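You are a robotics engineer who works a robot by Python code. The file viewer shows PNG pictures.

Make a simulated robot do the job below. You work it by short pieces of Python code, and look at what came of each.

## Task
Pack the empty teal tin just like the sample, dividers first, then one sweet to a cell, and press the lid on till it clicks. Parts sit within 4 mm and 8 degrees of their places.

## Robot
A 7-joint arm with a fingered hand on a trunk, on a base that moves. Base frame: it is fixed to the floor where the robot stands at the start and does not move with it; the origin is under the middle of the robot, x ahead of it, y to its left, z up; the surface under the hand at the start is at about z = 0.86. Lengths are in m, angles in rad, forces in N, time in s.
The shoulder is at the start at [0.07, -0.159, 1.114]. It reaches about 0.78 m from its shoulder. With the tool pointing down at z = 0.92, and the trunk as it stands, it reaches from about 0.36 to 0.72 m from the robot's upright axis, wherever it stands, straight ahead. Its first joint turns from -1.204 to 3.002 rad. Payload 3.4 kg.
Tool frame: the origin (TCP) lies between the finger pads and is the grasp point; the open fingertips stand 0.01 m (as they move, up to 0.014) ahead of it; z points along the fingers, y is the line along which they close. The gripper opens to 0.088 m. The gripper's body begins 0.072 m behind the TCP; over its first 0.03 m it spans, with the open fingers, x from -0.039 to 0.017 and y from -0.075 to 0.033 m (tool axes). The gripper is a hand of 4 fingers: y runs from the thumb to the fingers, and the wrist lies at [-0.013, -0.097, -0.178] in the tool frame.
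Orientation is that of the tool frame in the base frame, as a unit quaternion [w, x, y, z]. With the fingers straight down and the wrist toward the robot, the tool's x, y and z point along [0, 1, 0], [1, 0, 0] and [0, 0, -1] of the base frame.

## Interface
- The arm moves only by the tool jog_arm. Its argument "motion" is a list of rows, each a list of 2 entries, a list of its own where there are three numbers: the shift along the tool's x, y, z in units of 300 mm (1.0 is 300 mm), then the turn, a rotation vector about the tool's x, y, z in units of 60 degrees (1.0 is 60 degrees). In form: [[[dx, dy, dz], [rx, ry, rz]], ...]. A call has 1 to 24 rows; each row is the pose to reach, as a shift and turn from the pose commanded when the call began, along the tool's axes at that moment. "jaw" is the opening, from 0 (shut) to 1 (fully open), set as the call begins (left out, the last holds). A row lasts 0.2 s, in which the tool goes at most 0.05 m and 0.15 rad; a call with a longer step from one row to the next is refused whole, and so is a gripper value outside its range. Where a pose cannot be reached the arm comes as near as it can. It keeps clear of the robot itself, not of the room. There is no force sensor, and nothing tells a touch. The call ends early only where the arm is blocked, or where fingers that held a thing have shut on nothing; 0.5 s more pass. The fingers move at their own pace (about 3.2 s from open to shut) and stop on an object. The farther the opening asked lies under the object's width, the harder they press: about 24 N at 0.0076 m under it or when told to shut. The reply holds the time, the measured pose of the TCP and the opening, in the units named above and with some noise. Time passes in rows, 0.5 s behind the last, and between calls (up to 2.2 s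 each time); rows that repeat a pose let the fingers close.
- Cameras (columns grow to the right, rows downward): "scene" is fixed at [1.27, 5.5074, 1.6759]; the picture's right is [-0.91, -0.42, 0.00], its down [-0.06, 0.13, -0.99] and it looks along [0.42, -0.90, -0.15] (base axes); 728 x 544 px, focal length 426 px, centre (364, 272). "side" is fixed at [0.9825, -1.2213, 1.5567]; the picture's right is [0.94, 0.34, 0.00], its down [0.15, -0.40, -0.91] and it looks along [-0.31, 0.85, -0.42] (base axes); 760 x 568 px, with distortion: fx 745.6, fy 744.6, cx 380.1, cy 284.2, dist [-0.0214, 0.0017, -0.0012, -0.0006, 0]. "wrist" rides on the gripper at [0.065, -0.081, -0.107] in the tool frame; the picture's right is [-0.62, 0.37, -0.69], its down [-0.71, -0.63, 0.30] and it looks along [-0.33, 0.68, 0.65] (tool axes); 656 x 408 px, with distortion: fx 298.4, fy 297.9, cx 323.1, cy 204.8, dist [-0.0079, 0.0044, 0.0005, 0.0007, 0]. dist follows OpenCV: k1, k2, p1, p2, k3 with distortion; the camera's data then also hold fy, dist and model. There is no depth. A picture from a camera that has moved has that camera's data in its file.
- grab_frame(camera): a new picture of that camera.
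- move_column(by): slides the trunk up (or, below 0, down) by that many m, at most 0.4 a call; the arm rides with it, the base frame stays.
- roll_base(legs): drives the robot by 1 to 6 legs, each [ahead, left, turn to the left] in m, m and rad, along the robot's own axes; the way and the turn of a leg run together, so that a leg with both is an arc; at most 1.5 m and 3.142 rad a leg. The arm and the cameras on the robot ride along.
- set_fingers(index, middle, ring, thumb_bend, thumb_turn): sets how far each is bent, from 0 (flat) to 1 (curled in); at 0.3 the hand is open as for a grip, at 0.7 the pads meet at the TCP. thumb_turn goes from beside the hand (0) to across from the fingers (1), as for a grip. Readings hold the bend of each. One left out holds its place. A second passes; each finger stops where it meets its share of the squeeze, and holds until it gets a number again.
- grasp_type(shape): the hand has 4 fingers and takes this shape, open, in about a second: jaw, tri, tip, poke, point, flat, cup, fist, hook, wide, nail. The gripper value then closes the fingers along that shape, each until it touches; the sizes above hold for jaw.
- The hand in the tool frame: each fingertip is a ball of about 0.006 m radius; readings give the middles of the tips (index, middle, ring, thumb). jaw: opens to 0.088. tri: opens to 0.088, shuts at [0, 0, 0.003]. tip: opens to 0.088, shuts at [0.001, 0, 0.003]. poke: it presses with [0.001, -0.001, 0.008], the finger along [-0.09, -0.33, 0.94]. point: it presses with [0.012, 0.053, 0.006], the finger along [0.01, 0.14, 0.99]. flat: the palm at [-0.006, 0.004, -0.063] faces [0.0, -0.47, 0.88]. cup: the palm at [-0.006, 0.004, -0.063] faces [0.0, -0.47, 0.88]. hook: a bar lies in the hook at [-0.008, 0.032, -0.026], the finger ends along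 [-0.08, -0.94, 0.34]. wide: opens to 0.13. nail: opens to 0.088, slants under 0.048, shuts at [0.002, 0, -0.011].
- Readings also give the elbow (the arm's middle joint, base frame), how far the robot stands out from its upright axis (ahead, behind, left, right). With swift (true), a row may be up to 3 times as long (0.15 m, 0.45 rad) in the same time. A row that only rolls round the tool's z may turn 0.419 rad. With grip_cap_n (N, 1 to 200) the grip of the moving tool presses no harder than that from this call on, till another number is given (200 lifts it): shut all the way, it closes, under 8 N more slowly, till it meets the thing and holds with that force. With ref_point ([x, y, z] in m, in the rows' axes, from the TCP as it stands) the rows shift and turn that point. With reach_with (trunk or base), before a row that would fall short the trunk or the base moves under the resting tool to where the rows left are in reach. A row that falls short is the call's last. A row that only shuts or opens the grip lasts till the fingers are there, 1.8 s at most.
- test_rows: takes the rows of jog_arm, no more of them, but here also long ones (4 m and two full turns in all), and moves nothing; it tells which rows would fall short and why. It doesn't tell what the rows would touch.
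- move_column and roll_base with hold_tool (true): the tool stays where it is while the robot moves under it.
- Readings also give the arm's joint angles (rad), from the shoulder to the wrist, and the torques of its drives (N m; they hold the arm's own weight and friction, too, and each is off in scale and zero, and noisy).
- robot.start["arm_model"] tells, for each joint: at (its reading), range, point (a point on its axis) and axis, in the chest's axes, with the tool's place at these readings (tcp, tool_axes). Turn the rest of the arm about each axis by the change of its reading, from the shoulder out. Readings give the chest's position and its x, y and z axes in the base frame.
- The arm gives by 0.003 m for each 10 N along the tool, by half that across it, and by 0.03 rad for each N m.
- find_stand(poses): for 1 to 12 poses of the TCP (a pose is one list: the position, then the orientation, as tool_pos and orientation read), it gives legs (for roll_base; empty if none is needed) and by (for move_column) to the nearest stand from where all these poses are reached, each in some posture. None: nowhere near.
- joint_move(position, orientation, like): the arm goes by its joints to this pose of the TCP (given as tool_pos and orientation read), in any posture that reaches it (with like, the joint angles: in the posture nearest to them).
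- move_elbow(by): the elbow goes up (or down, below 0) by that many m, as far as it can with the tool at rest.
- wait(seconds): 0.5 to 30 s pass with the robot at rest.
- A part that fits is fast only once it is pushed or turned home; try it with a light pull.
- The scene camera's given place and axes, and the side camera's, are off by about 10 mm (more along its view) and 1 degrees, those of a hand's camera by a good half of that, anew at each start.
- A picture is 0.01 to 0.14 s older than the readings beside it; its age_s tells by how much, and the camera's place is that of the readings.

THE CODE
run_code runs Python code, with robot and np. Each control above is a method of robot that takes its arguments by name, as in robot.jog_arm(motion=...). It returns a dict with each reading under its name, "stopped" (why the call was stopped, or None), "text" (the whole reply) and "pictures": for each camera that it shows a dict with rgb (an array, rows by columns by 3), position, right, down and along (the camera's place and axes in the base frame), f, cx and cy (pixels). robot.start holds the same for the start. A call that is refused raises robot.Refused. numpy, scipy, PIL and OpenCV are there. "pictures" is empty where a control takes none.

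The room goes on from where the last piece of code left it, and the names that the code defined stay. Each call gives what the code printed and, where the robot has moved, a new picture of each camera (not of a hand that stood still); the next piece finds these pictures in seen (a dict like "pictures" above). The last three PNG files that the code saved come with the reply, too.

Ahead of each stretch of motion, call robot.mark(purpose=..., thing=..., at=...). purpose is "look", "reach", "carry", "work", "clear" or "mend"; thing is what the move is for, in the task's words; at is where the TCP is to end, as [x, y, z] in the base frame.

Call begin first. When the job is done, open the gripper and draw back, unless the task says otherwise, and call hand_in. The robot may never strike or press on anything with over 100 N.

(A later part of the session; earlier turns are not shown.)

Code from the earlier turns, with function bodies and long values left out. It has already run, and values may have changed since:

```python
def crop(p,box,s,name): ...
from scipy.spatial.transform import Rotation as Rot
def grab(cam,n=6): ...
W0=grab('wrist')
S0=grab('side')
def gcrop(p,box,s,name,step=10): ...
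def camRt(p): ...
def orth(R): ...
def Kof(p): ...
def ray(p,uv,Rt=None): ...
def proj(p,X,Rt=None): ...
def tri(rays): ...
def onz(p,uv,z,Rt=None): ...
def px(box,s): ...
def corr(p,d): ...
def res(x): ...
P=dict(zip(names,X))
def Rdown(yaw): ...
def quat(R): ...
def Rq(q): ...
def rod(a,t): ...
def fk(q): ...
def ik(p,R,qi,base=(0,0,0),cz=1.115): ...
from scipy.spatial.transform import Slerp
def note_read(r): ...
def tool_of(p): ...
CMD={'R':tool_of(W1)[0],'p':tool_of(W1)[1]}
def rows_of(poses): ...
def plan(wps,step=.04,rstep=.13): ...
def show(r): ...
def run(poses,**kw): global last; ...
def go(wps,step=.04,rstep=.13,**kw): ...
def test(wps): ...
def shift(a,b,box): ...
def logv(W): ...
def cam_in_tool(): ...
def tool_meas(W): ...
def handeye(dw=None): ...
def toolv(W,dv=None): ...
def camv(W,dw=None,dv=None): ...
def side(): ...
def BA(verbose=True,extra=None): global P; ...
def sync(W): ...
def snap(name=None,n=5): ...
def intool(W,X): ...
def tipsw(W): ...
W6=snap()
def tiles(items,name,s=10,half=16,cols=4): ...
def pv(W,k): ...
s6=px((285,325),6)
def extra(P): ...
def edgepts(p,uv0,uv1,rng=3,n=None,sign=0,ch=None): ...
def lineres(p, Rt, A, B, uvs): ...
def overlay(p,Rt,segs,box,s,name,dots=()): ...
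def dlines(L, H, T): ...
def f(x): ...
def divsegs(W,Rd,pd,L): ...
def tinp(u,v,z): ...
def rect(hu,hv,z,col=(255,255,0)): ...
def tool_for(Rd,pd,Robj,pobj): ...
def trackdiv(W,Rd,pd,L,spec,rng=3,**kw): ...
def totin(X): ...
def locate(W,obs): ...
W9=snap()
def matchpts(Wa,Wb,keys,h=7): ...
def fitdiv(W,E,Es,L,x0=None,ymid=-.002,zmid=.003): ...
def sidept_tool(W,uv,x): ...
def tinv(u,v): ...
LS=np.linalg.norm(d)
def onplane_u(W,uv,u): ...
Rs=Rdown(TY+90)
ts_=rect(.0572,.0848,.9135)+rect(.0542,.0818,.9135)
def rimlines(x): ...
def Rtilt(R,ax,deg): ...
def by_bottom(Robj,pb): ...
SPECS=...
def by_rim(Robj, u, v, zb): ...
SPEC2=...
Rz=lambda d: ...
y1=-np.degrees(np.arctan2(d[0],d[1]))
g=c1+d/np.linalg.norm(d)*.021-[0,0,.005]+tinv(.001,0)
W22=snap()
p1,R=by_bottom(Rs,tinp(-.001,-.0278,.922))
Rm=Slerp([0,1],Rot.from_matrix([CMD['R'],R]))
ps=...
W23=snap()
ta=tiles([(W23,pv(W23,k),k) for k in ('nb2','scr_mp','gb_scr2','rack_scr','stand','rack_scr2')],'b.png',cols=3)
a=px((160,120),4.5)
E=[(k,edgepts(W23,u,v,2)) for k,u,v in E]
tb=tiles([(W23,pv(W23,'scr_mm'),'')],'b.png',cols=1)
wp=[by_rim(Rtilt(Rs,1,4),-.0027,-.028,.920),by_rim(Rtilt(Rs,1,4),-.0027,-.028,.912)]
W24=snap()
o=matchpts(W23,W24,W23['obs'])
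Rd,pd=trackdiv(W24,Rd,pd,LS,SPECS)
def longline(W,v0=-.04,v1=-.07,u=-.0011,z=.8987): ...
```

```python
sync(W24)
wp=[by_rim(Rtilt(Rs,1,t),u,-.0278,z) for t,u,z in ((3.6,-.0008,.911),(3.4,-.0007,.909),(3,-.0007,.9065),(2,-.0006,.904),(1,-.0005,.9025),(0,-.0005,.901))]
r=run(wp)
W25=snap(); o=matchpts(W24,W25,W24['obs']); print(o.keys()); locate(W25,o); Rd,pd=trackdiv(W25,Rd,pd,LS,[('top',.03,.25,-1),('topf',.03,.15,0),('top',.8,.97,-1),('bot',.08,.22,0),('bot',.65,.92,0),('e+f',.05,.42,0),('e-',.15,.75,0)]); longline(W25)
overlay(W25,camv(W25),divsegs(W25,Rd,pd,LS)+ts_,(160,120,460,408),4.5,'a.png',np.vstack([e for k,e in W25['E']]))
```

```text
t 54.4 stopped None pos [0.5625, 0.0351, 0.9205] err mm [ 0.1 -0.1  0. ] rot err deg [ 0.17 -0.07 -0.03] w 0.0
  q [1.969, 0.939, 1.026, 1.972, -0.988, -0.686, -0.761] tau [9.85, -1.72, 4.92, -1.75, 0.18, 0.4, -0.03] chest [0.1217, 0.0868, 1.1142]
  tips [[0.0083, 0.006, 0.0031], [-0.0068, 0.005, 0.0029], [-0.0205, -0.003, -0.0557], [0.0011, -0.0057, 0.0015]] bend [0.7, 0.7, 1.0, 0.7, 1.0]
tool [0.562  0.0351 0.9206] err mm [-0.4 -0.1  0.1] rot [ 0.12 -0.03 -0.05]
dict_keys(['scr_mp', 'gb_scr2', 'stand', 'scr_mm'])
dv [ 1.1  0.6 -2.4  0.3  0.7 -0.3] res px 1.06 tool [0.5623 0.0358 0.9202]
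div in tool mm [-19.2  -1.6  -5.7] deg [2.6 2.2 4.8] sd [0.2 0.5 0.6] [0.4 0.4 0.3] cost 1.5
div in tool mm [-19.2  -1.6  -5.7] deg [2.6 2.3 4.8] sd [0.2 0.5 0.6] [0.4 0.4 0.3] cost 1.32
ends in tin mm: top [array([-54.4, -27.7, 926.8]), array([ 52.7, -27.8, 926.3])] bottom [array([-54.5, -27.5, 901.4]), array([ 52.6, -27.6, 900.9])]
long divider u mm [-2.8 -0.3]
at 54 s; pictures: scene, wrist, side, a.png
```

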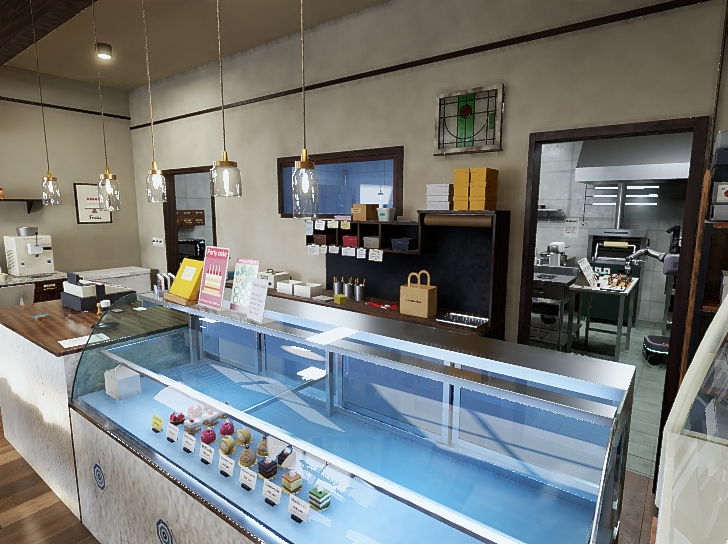

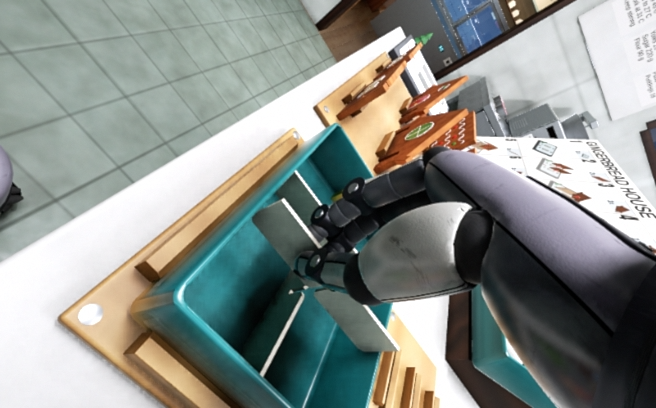

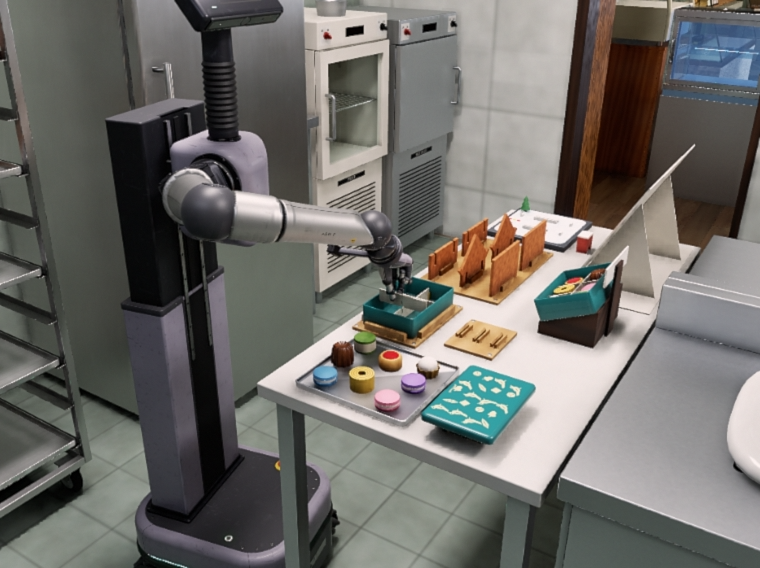

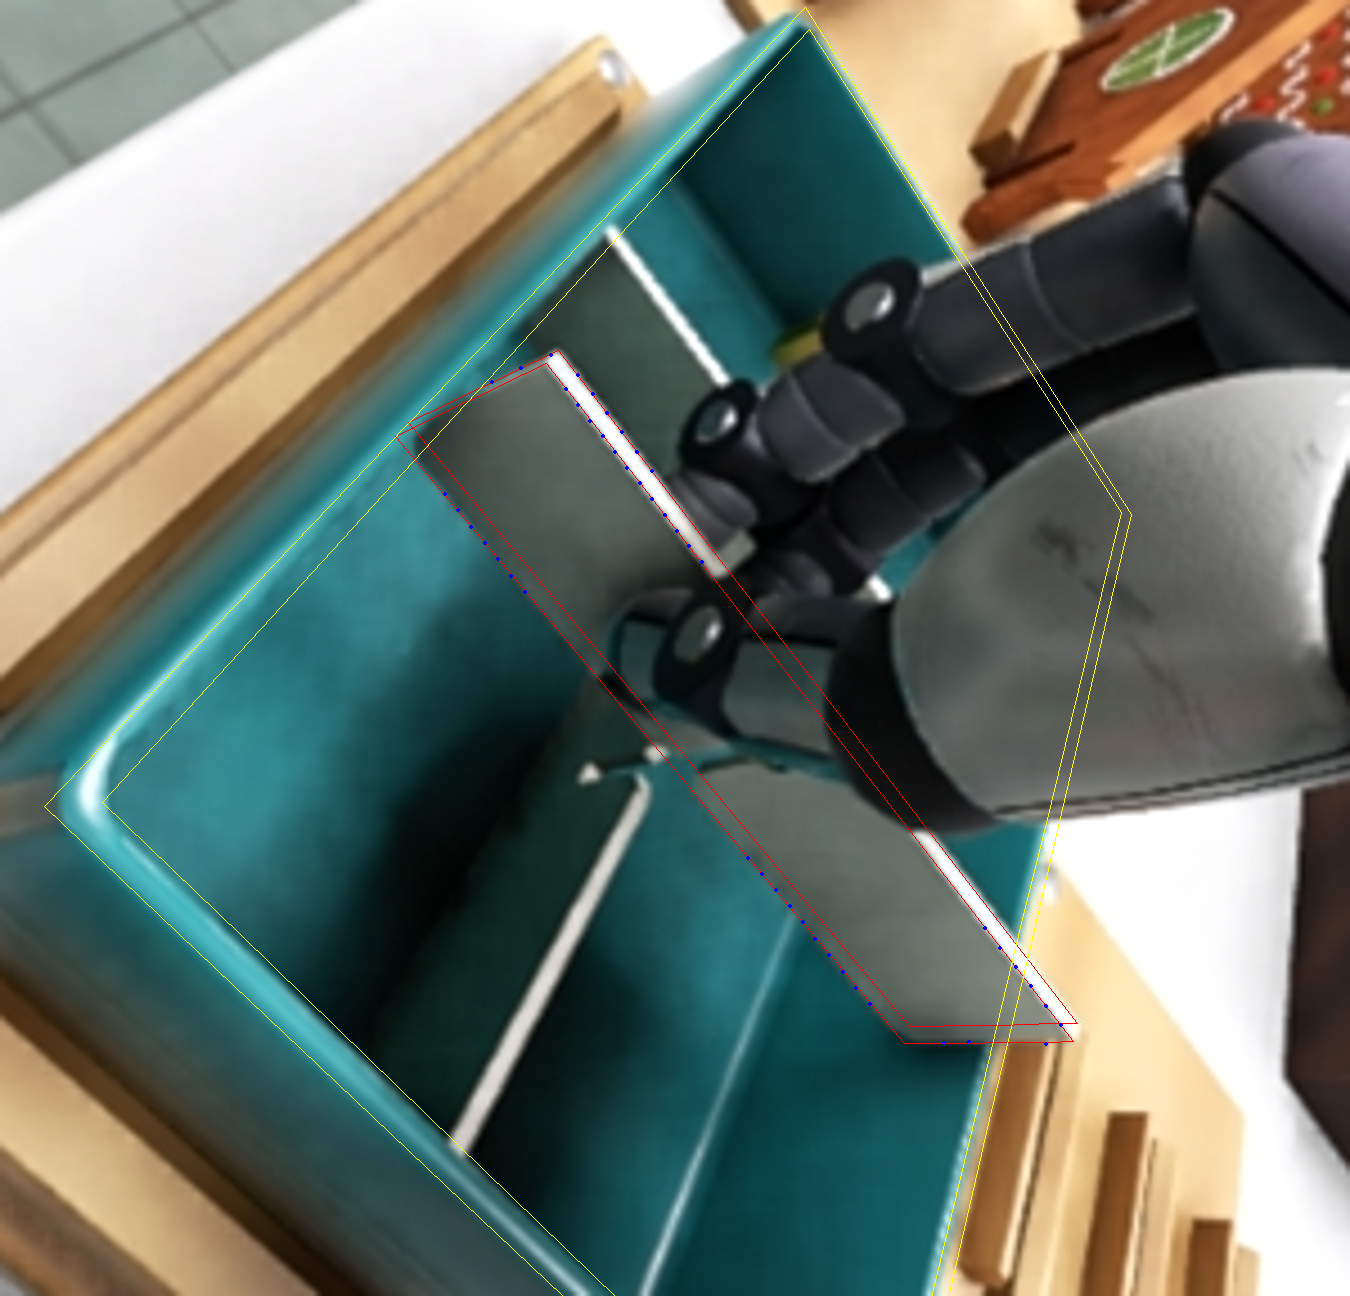

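```python
p0=CMD['p']+tinv(-.0002,-.0003)
robot.mark(purpose='work',thing='short divider',at=(p0-[0,0,.03]).tolist())
r=go([(p0-[0,0,.003],None,.004),(p0-[0,0,.016],None,.0035)])
W26=snap(); o=matchpts(W25,W26,['scr_mp','gb_scr2','stand']); locate(W26,o); Rd,pd=trackdiv(W26,Rd,pd,LS,SPEC2)
overlay(W26,camv(W26),divsegs(W26,Rd,pd,LS),(160,120,460,408),4.5,'a.png',np.vstack([e for k,e in W26['E']]))
```

```text
t 55.7 stopped None pos [0.562, 0.0334, 0.9038] err mm [-0.1 -1.6 -0.7] rot err deg [-0.06  0.06 -0.03] w 0.0
  q [1.916, 0.942, 1.038, 1.97, -1.026, -0.667, -0.763] tau [10.02, -1.54, 5.18, -1.43, 0.2, 0.43, 0.0] chest [0.1218, 0.0868, 1.114]
  tips [[0.0082, 0.007, 0.0033], [-0.0068, 0.005, 0.0029], [-0.0205, -0.003, -0.0557], [0.0011, -0.0057, 0.0015]] bend [0.7, 0.7, 1.0, 0.7, 1.0]
tool [0.5616 0.0331 0.9041] err mm [-0.5 -1.9 -0.4] rot [ 0.02  0.08 -0.11]
dv [0.6 0.1 2.7 1.4 1.6 0. ] res px 0.67 tool [0.5631 0.0347 0.9041]
div in tool mm [-19.1  -2.   -5.5] deg [ 3.6 -3.1 10.6] sd [3.9 1.  0.9] [0.5 1.2 1.1] cost 51.39
div in tool mm [-21.2  -2.9  -6.4] deg [ 3.1 -0.1  8.3] sd [2.9 0.6 0.8] [1.  2.  1.4] cost 3.0
ends in tin mm: top [array([-51.1, -26.6, 909.2]), array([ 55.7, -32.9, 912.9])] bottom [array([-50.2, -26.6, 883.8]), array([ 56.6, -32.9, 887.5])]
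at 56 s; pictures: scene, wrist, side, a.png
```

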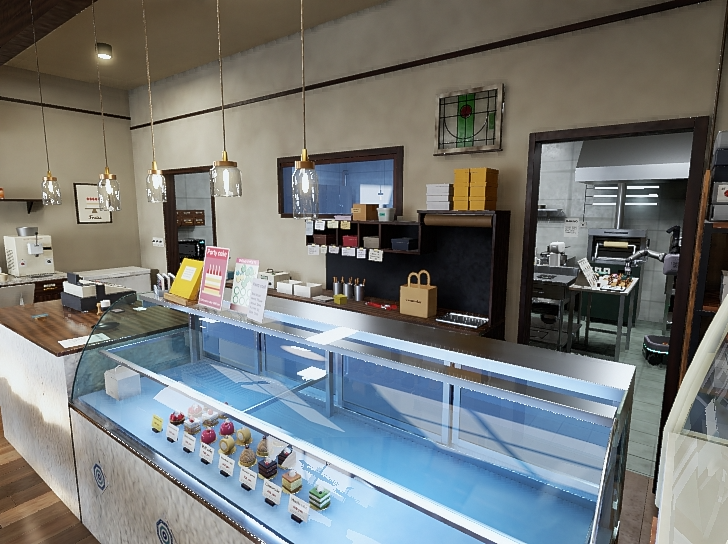

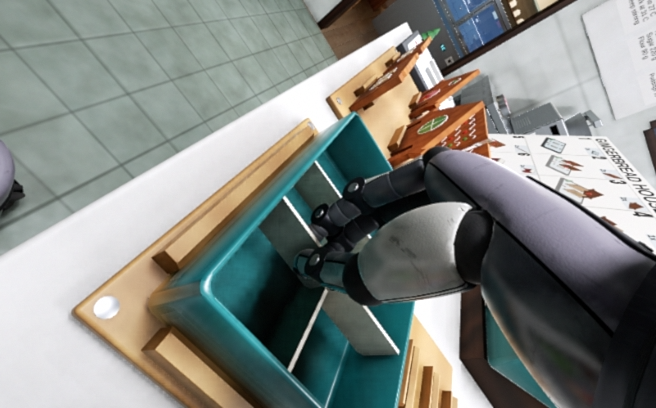

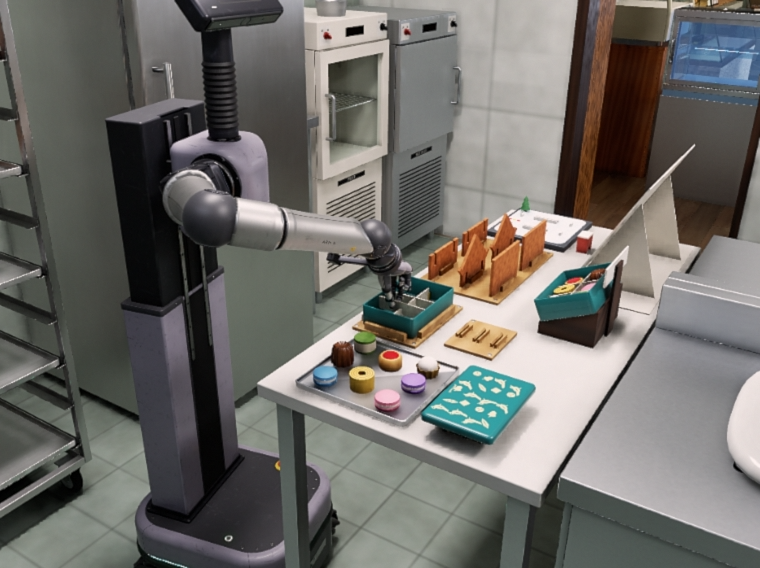

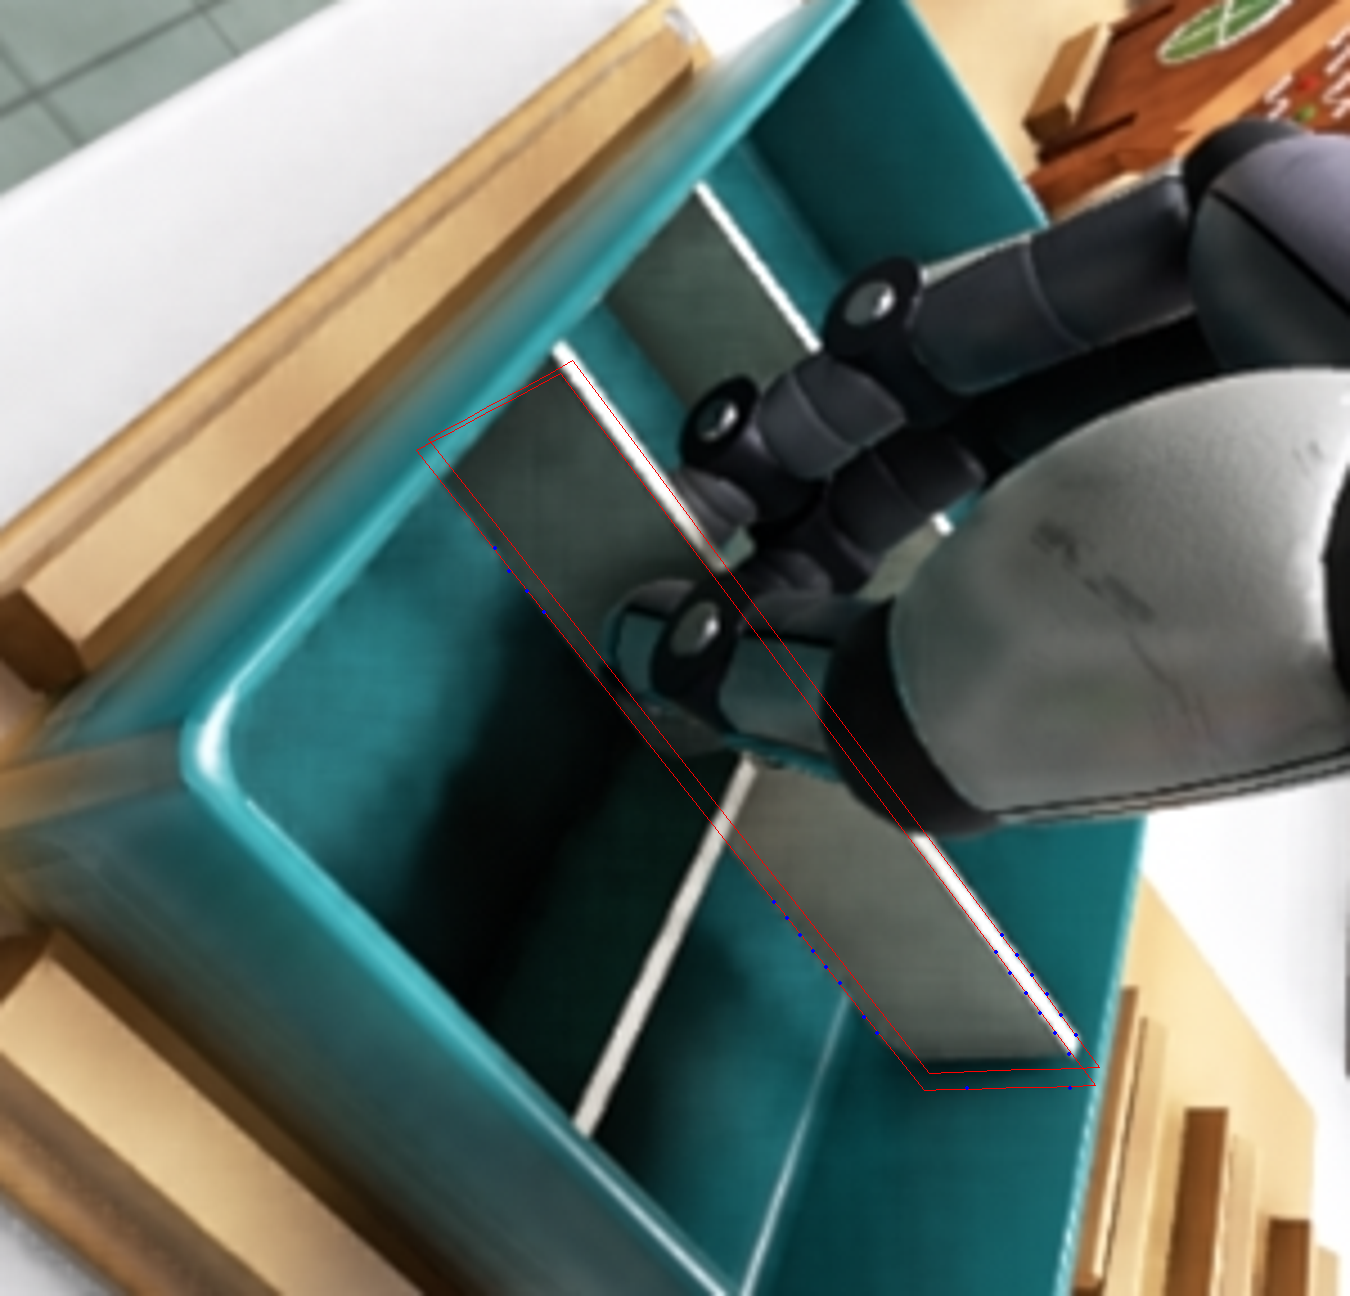

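```python
p0=CMD['p']+tinv(0,-.0009)
r=go([(p0-[0,0,.003],Rz(.5)@CMD['R'],.004),(p0-[0,0,.0148],None,.003)])
W27=snap()
gcrop(W27,(200,120,460,408),4.5,'a.png')
gcrop(W27['side'],(360,260,460,335),13,'b.png')
```

```text
t 57.2 stopped None pos [0.5616, 0.0332, 0.8914] err mm [-0.3 -0.9  1.7] rot err deg [ 0.28  0.03 -0.07] w 0.0
  q [1.885, 0.939, 1.03, 1.958, -1.026, -0.646, -0.798] tau [7.78, -1.54, 3.34, -2.2, -0.16, -0.06, -0.11] chest [0.1208, 0.0881, 1.1144]
  tips [[0.0078, 0.0059, 0.0034], [-0.0068, 0.005, 0.0029], [-0.0205, -0.003, -0.0557], [0.0011, -0.0057, 0.0015]] bend [0.69, 0.7, 1.0, 0.7, 1.0]
tool [0.5613 0.0332 0.8918] err mm [-0.6 -0.9  2.2] rot [ 0.22 -0.03 -0.  ]
at 57 s; pictures: scene, wrist, side, a.png, b.png
```

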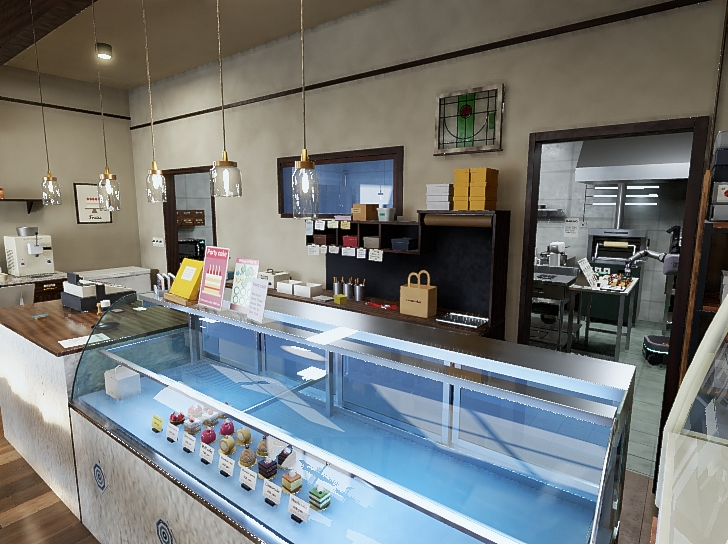

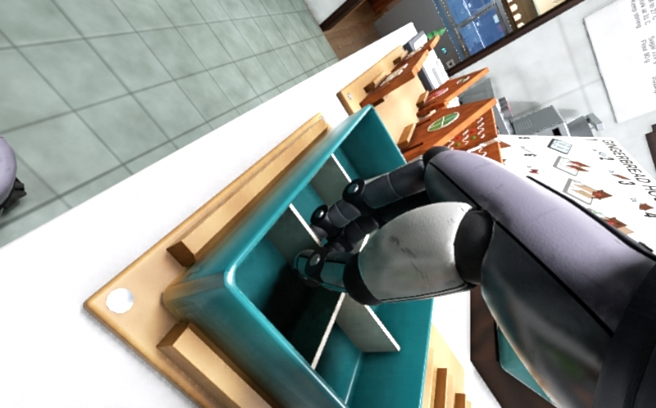

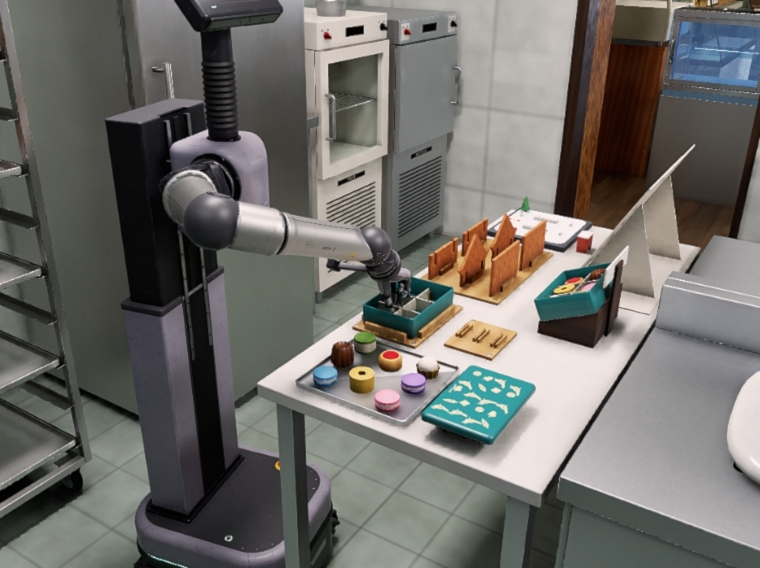

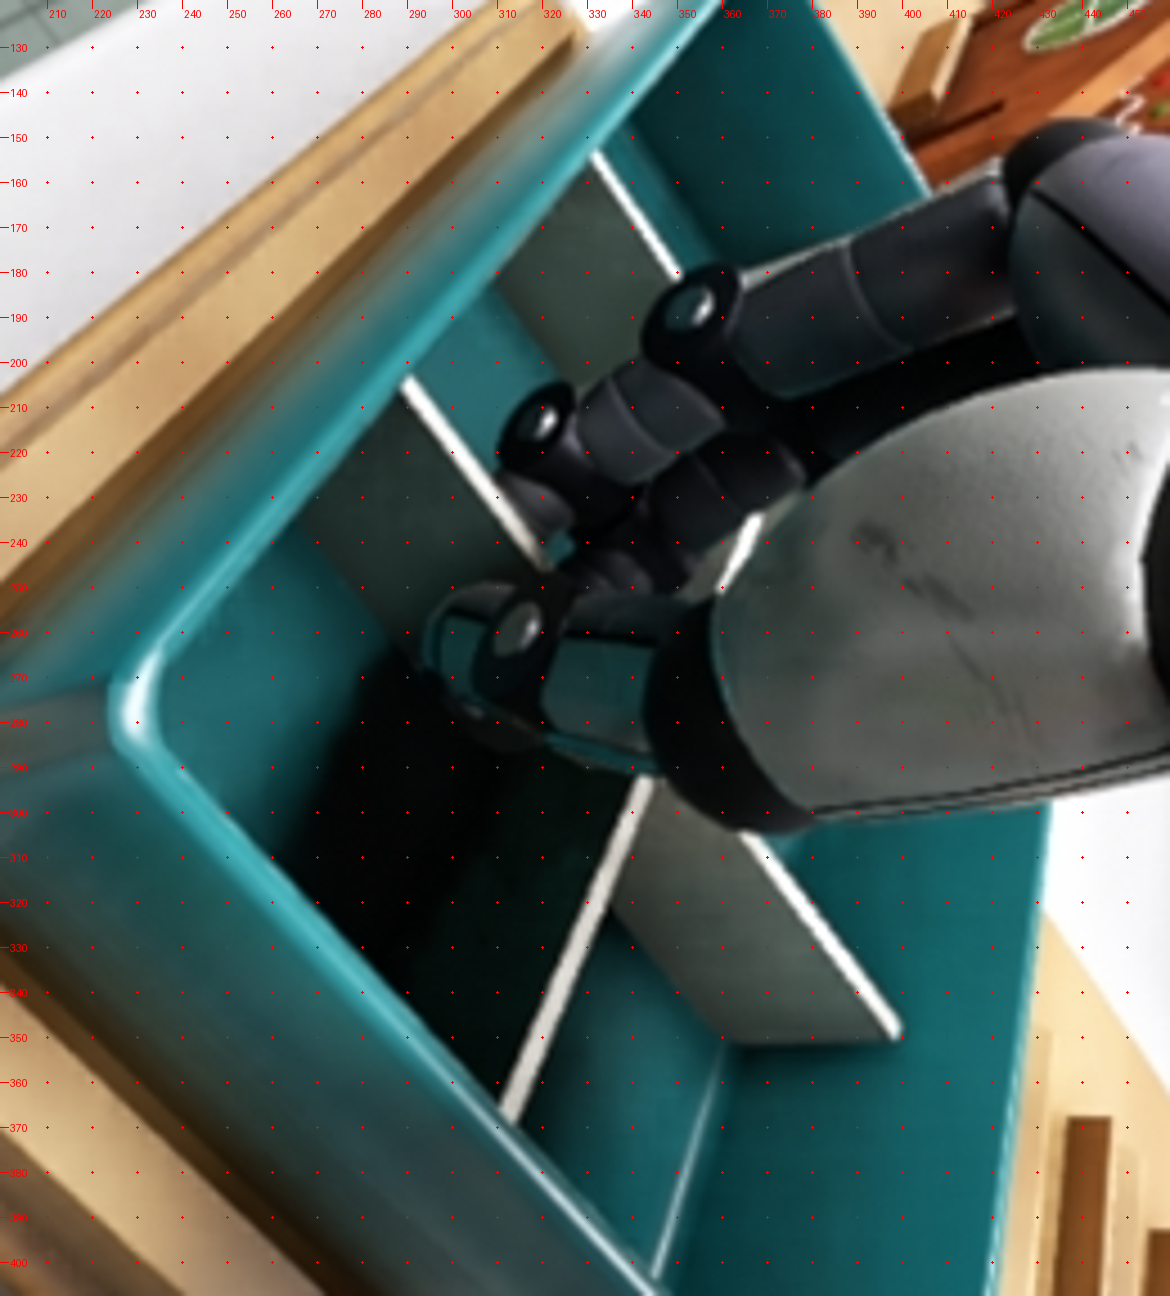

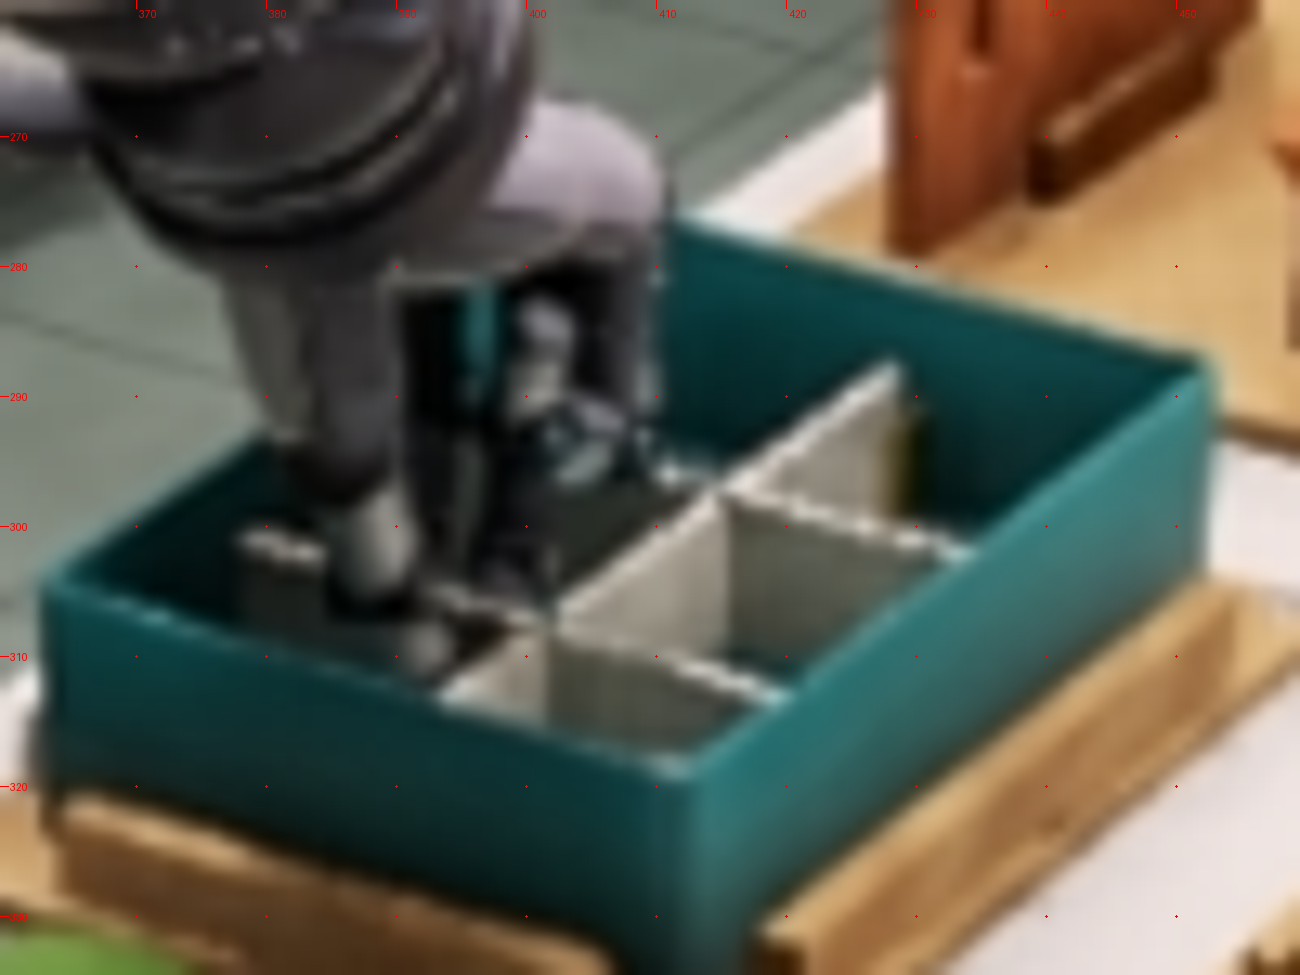

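```python
def circ(c,r,z,col=(255,0,0),n=24):
    t=np.linspace(0,2*np.pi,n+1); X=np.c_[c[0]+r*np.cos(t),c[1]+r*np.sin(t),np.full(n+1,z)]; return [(X[i],X[i+1],col) for i in range(n)]
print({k:P[k] for k in ('green','jam','purple','yellow','stand','tray_pp')})
b5=px((110,180),5)
print('can',tri([ray(S0,s6(346,117),side()),ray(W0,b5(403,925),camv(W0))]))
print('white',tri([ray(S0,s6(858,243),side()),ray(W0,b5(680,408),camv(W0))]))
print('pink',tri([ray(S0,s6(614,428),side()),ray(W6,(466.5,346),camv(W6))]))
print('blue',tri([ray(S0,s6(240,284),side()),ray(W0,b5(594,1080),camv(W0))]))
ZT=.866
SW={'green':[P['green'][:2],.0195,P['green'][2]],'jam':[P['jam'][:2],.0195,P['jam'][2]],'yellow':[P['yellow'][:2],.0195,P['yellow'][2]],'purple':[P['purple'][:2],.0195,P['purple'][2]]}
for k,(s_,W,w_) in {'can':(s6(346,117),W0,b5(403,925)),'white':(s6(858,243),W0,b5(680,408)),'pink':(s6(614,428),W6,(466.5,346)),'blue':(s6(240,284),W0,b5(594,1080))}.items():
    X=tri([ray(S0,s_,side()),ray(W,w_,camv(W))])[0]; SW[k]=[X[:2],.0195,X[2]]
sg=sum([circ(c,r,z)+circ(c,r,ZT,(0,0,255)) for c,r,z in SW.values()],[])
overlay(S0,side(),sg,(305,325,450,420),10,'a.png')
overlay(W0,camv(W0),sg,(130,240,300,408),7,'b.png')
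overlay(W9,camv(W9),sg,(430,280,540,408),9,'c.png')
```

```text
{'green': array([ 0.5498, -0.094 ,  0.8918]), 'jam': array([ 0.6146, -0.1351,  0.8894]), 'purple': array([ 0.6752, -0.1907,  0.8845]), 'yellow': array([ 0.5909, -0.2147,  0.893 ]), 'stand': array([0.8406, 0.093 , 0.861 ]), 'tray_pp': array([ 0.7321, -0.1059,  0.8721])}
can (array([ 0.5284, -0.1479,  0.9001]), [np.float64(0.0005951381936963175), np.float64(0.000595138193696276)])
white (array([ 0.6845, -0.1358,  0.8835]), [np.float64(0.000497156245481497), np.float64(0.0004971562454815238)])
pink (array([ 0.6497, -0.2564,  0.8855]), [np.float64(0.0011522034341326832), np.float64(0.0011522034341327168)])
blue (array([ 0.5268, -0.2227,  0.8844]), [np.float64(0.0008912037011020785), np.float64(0.0008912037011020315)])
at 57 s; pictures: a.png, b.png, c.png
```

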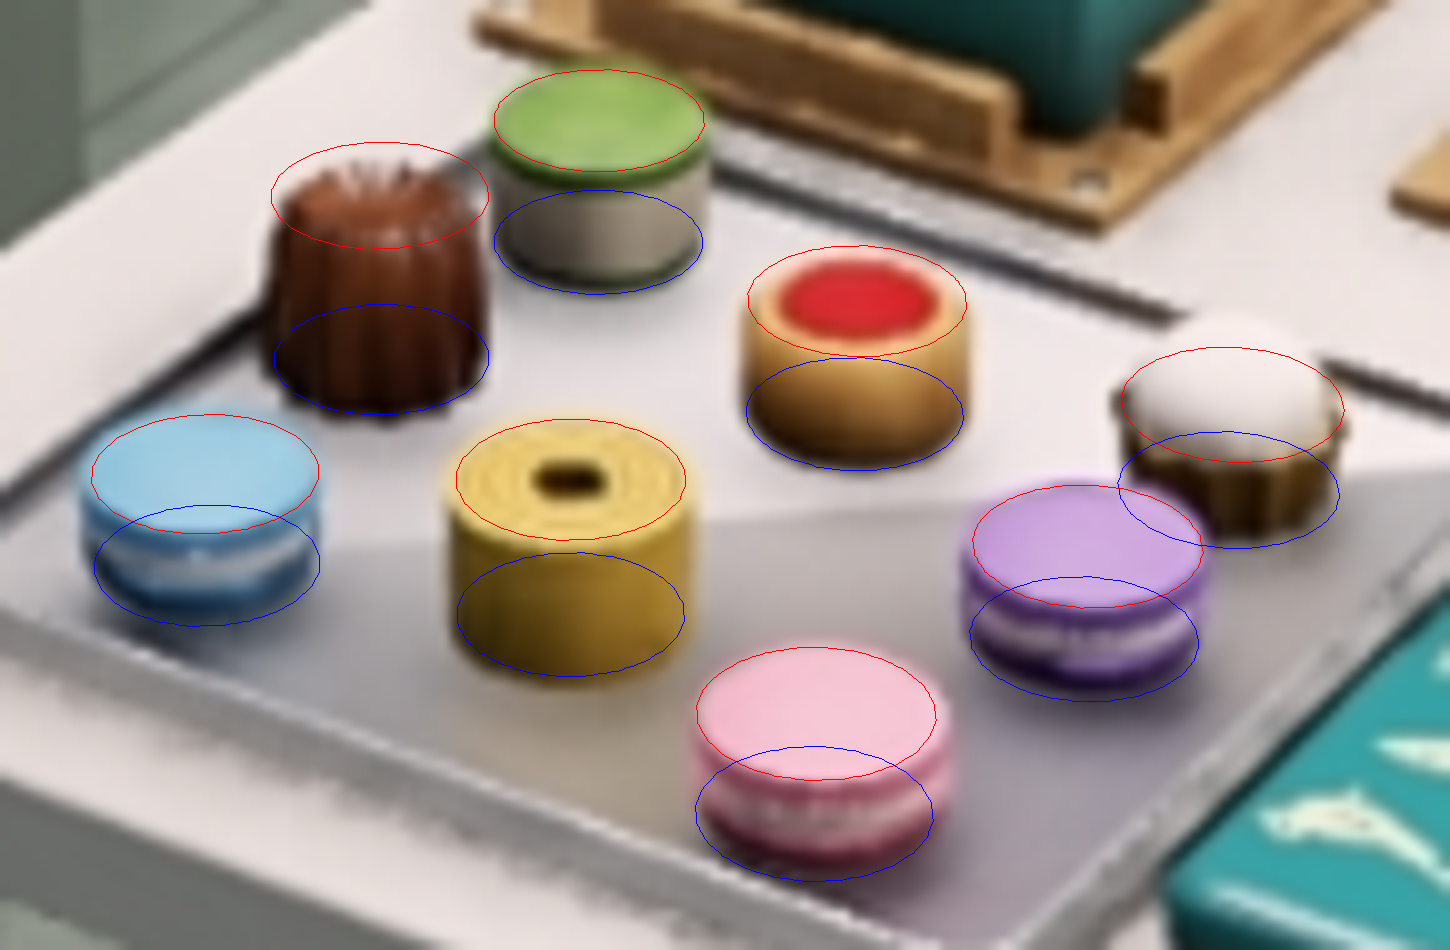

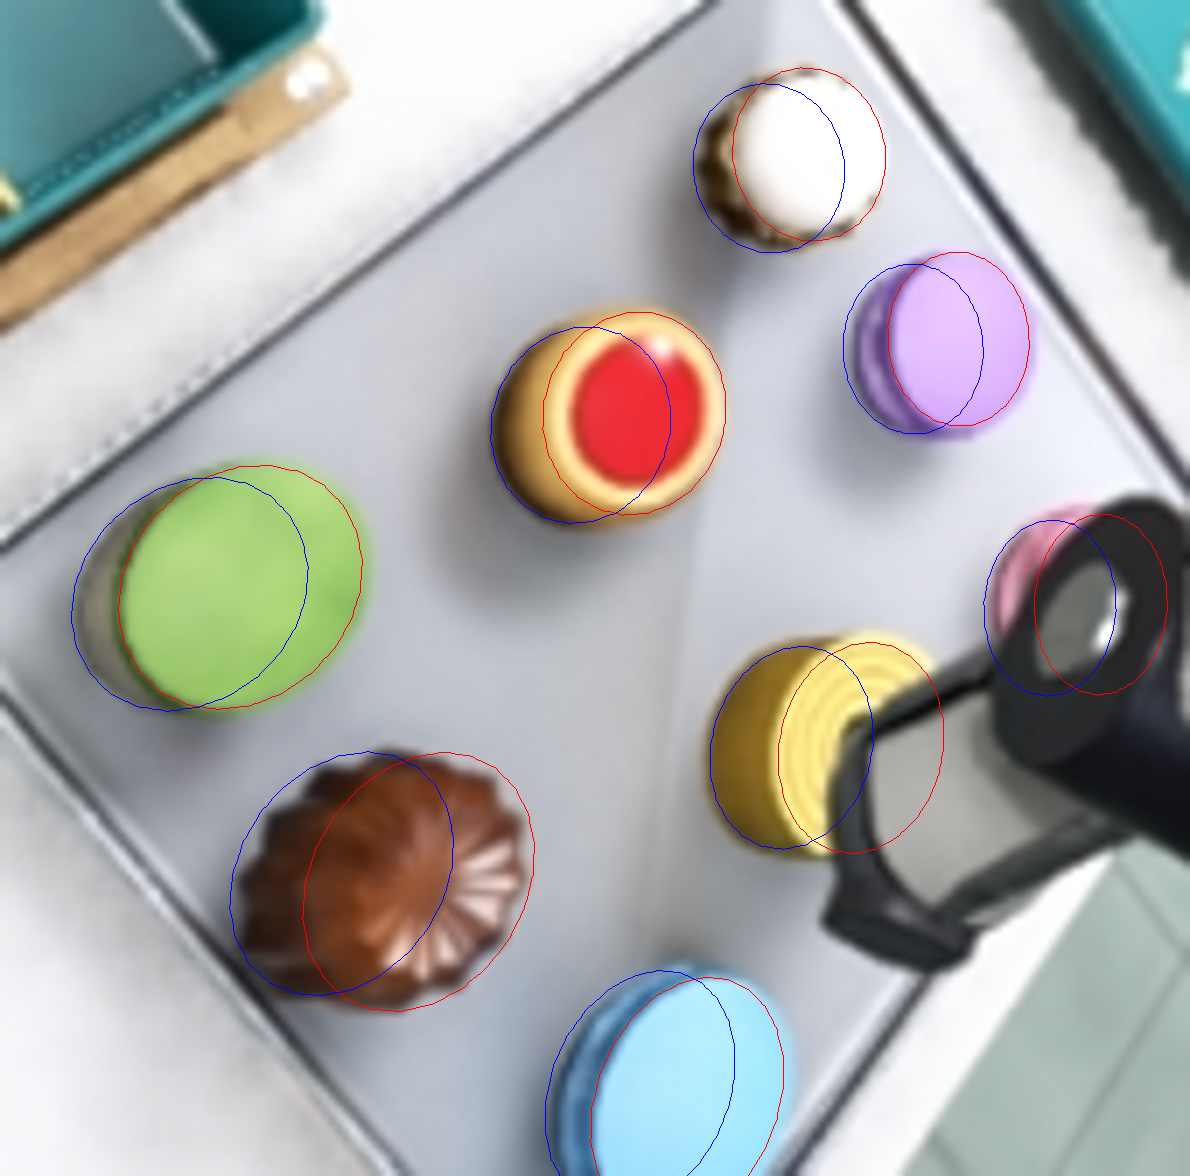

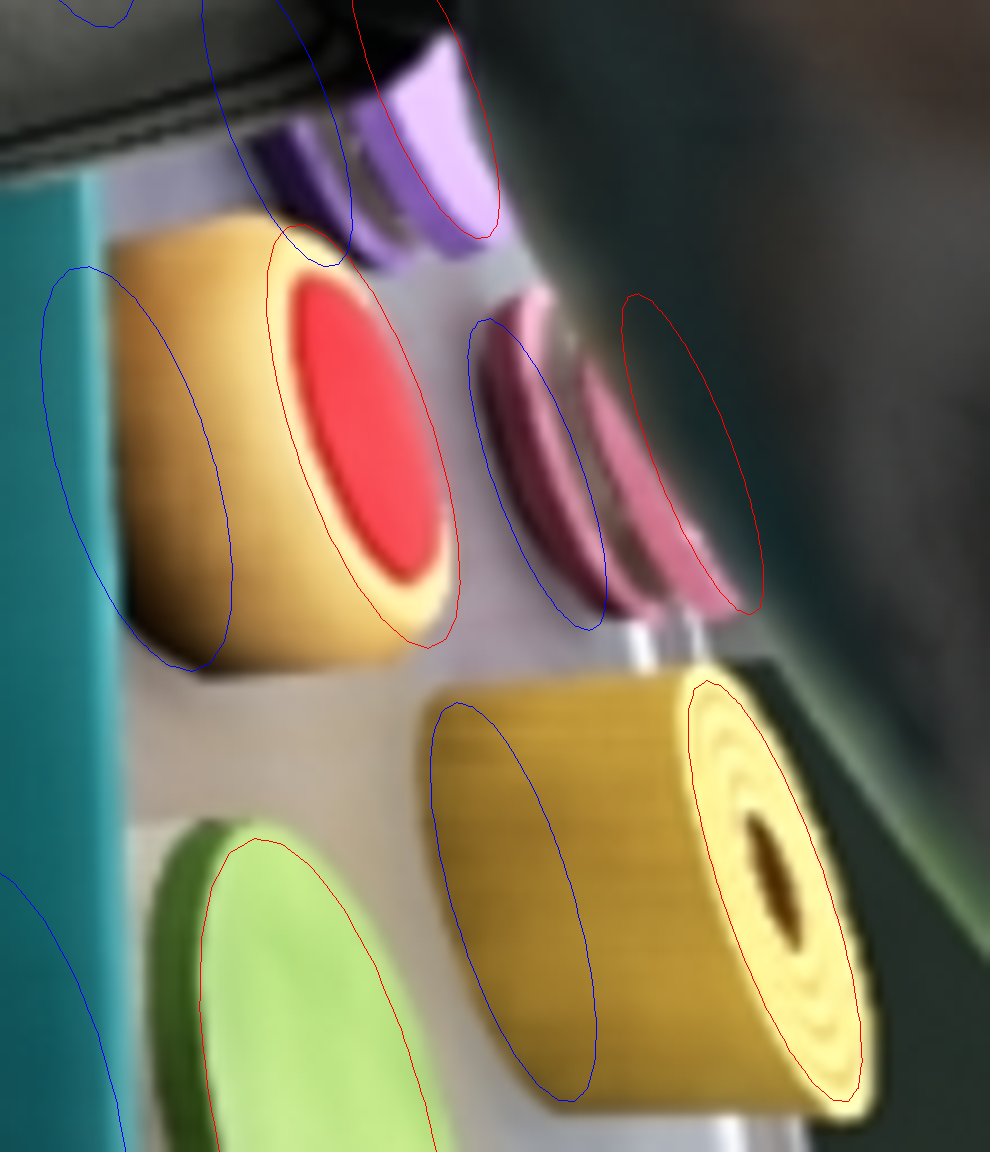

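```python
for k in SW: SW[k][1]=.021
ZT=.8655
p0=CMD['p'].copy()
robot.mark(purpose='clear',thing='short divider',at=[.565,-.02,.97])
r=go([(p0+[0,0,.001],None),(p0+[0,0,.002],None),(p0+[0,0,.003],None)],jaw=.17)
r=go([(p0+[0,0,.025],None),(p0+[0,0,.055],None),([.565,-.02,.97],Rdown(62))])
r=robot.grasp_type(shape='tip'); last=r; show(r)
W28=snap()
c=SW['yellow'][0]
robot.mark(purpose='reach',thing='yellow ring cake',at=[c[0],c[1],.892])
r=go([([.585,-.17,.965],Rdown(40)),([c[0],c[1],.93],Rdown(33),.025)],jaw=.6)
W29=snap()
gcrop(W28,(60,60,460,408),3.5,'a.png')
gcrop(W29,(160,140,480,408),4.5,'b.png')
gcrop(W29['side'],(310,280,420,400),10,'c.png',5)
```

```text
t 58.3 stopped None pos [0.5618, 0.033, 0.8915] err mm [-0.1 -1.1 -1.2] rot err deg [ 0.16  0.04 -0.07] w 0.0146
  q [1.888, 0.937, 1.028, 1.96, -1.026, -0.648, -0.794] tau [10.72, -1.31, 5.29, -1.68, 0.3, 0.31, 0.03] chest [0.1219, 0.0865, 1.1134]
  tips [[0.0081, 0.0131, 0.0034], [-0.0065, 0.0126, 0.0039], [-0.0206, -0.0061, -0.0484], [0.0004, -0.0132, 0.0018]] bend [0.63, 0.63, 0.97, 0.63, 1.0]
t 60.0 stopped None pos [0.5625, -0.0213, 0.9711] err mm [-2.5 -1.3  1.1] rot err deg [ 0.17  0.19 -0.13] w 0.0149
  q [2.211, 1.112, 0.951, 2.066, -1.148, -0.796, -0.326] tau [9.3, -3.43, 5.04, -2.29, 0.1, 0.28, 0.05] chest [0.1217, 0.0863, 1.1136]
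  tips [[0.0081, 0.0131, 0.0034], [-0.0065, 0.0126, 0.0039], [-0.0211, -0.0058, -0.0469], [0.0004, -0.0132, 0.0018]] bend [0.63, 0.63, 0.95, 0.63, 1.0]
t 60.9 stopped None pos [0.5643, -0.0212, 0.9724] err mm [-0.7 -1.2  2.4] rot err deg [ 0.17  0.19 -0.13] w 0.0817
  q [2.21, 1.108, 0.953, 2.063, -1.145, -0.796, -0.328] tau [8.86, -4.06, 5.03, -2.32, 0.18, 0.43, 0.0] chest [0.1217, 0.0864, 1.1137]
  tips [[0.0004, 0.0488, 0.0024], [-0.0083, -0.0025, -0.0381], [-0.0211, -0.0058, -0.0469], [-0.0001, -0.0486, 0.0016]] bend [0.31, 0.92, 0.95, 0.33, 0.98]
tool [ 0.564  -0.0207  0.9718] err mm [-1.  -0.7  1.8] rot [ 0.15  0.19 -0.02]
t 63.0 stopped None pos [0.5911, -0.2153, 0.9294] err mm [ 0.2 -0.6 -0.6] rot err deg [0.   0.   0.28] w 0.0525
  q [2.309, 1.504, 0.784, 1.866, -1.36, -0.888, -0.309] tau [6.34, -7.04, 5.44, -1.6, 0.11, 0.48, 0.02] chest [0.1214, 0.086, 1.1137]
  tips [[-0.0006, 0.0324, 0.0037], [-0.0082, -0.0021, -0.0394], [-0.0208, -0.006, -0.0462], [-0.0001, -0.033, 0.0027]] bend [0.46, 0.93, 0.95, 0.46, 1.0]
tool [ 0.5912 -0.2167  0.93  ] err mm [ 0.3 -2.  -0. ] rot [-0.06  0.04  0.22]
at 63 s; pictures: scene, wrist, side, a.png, b.png, c.png
```

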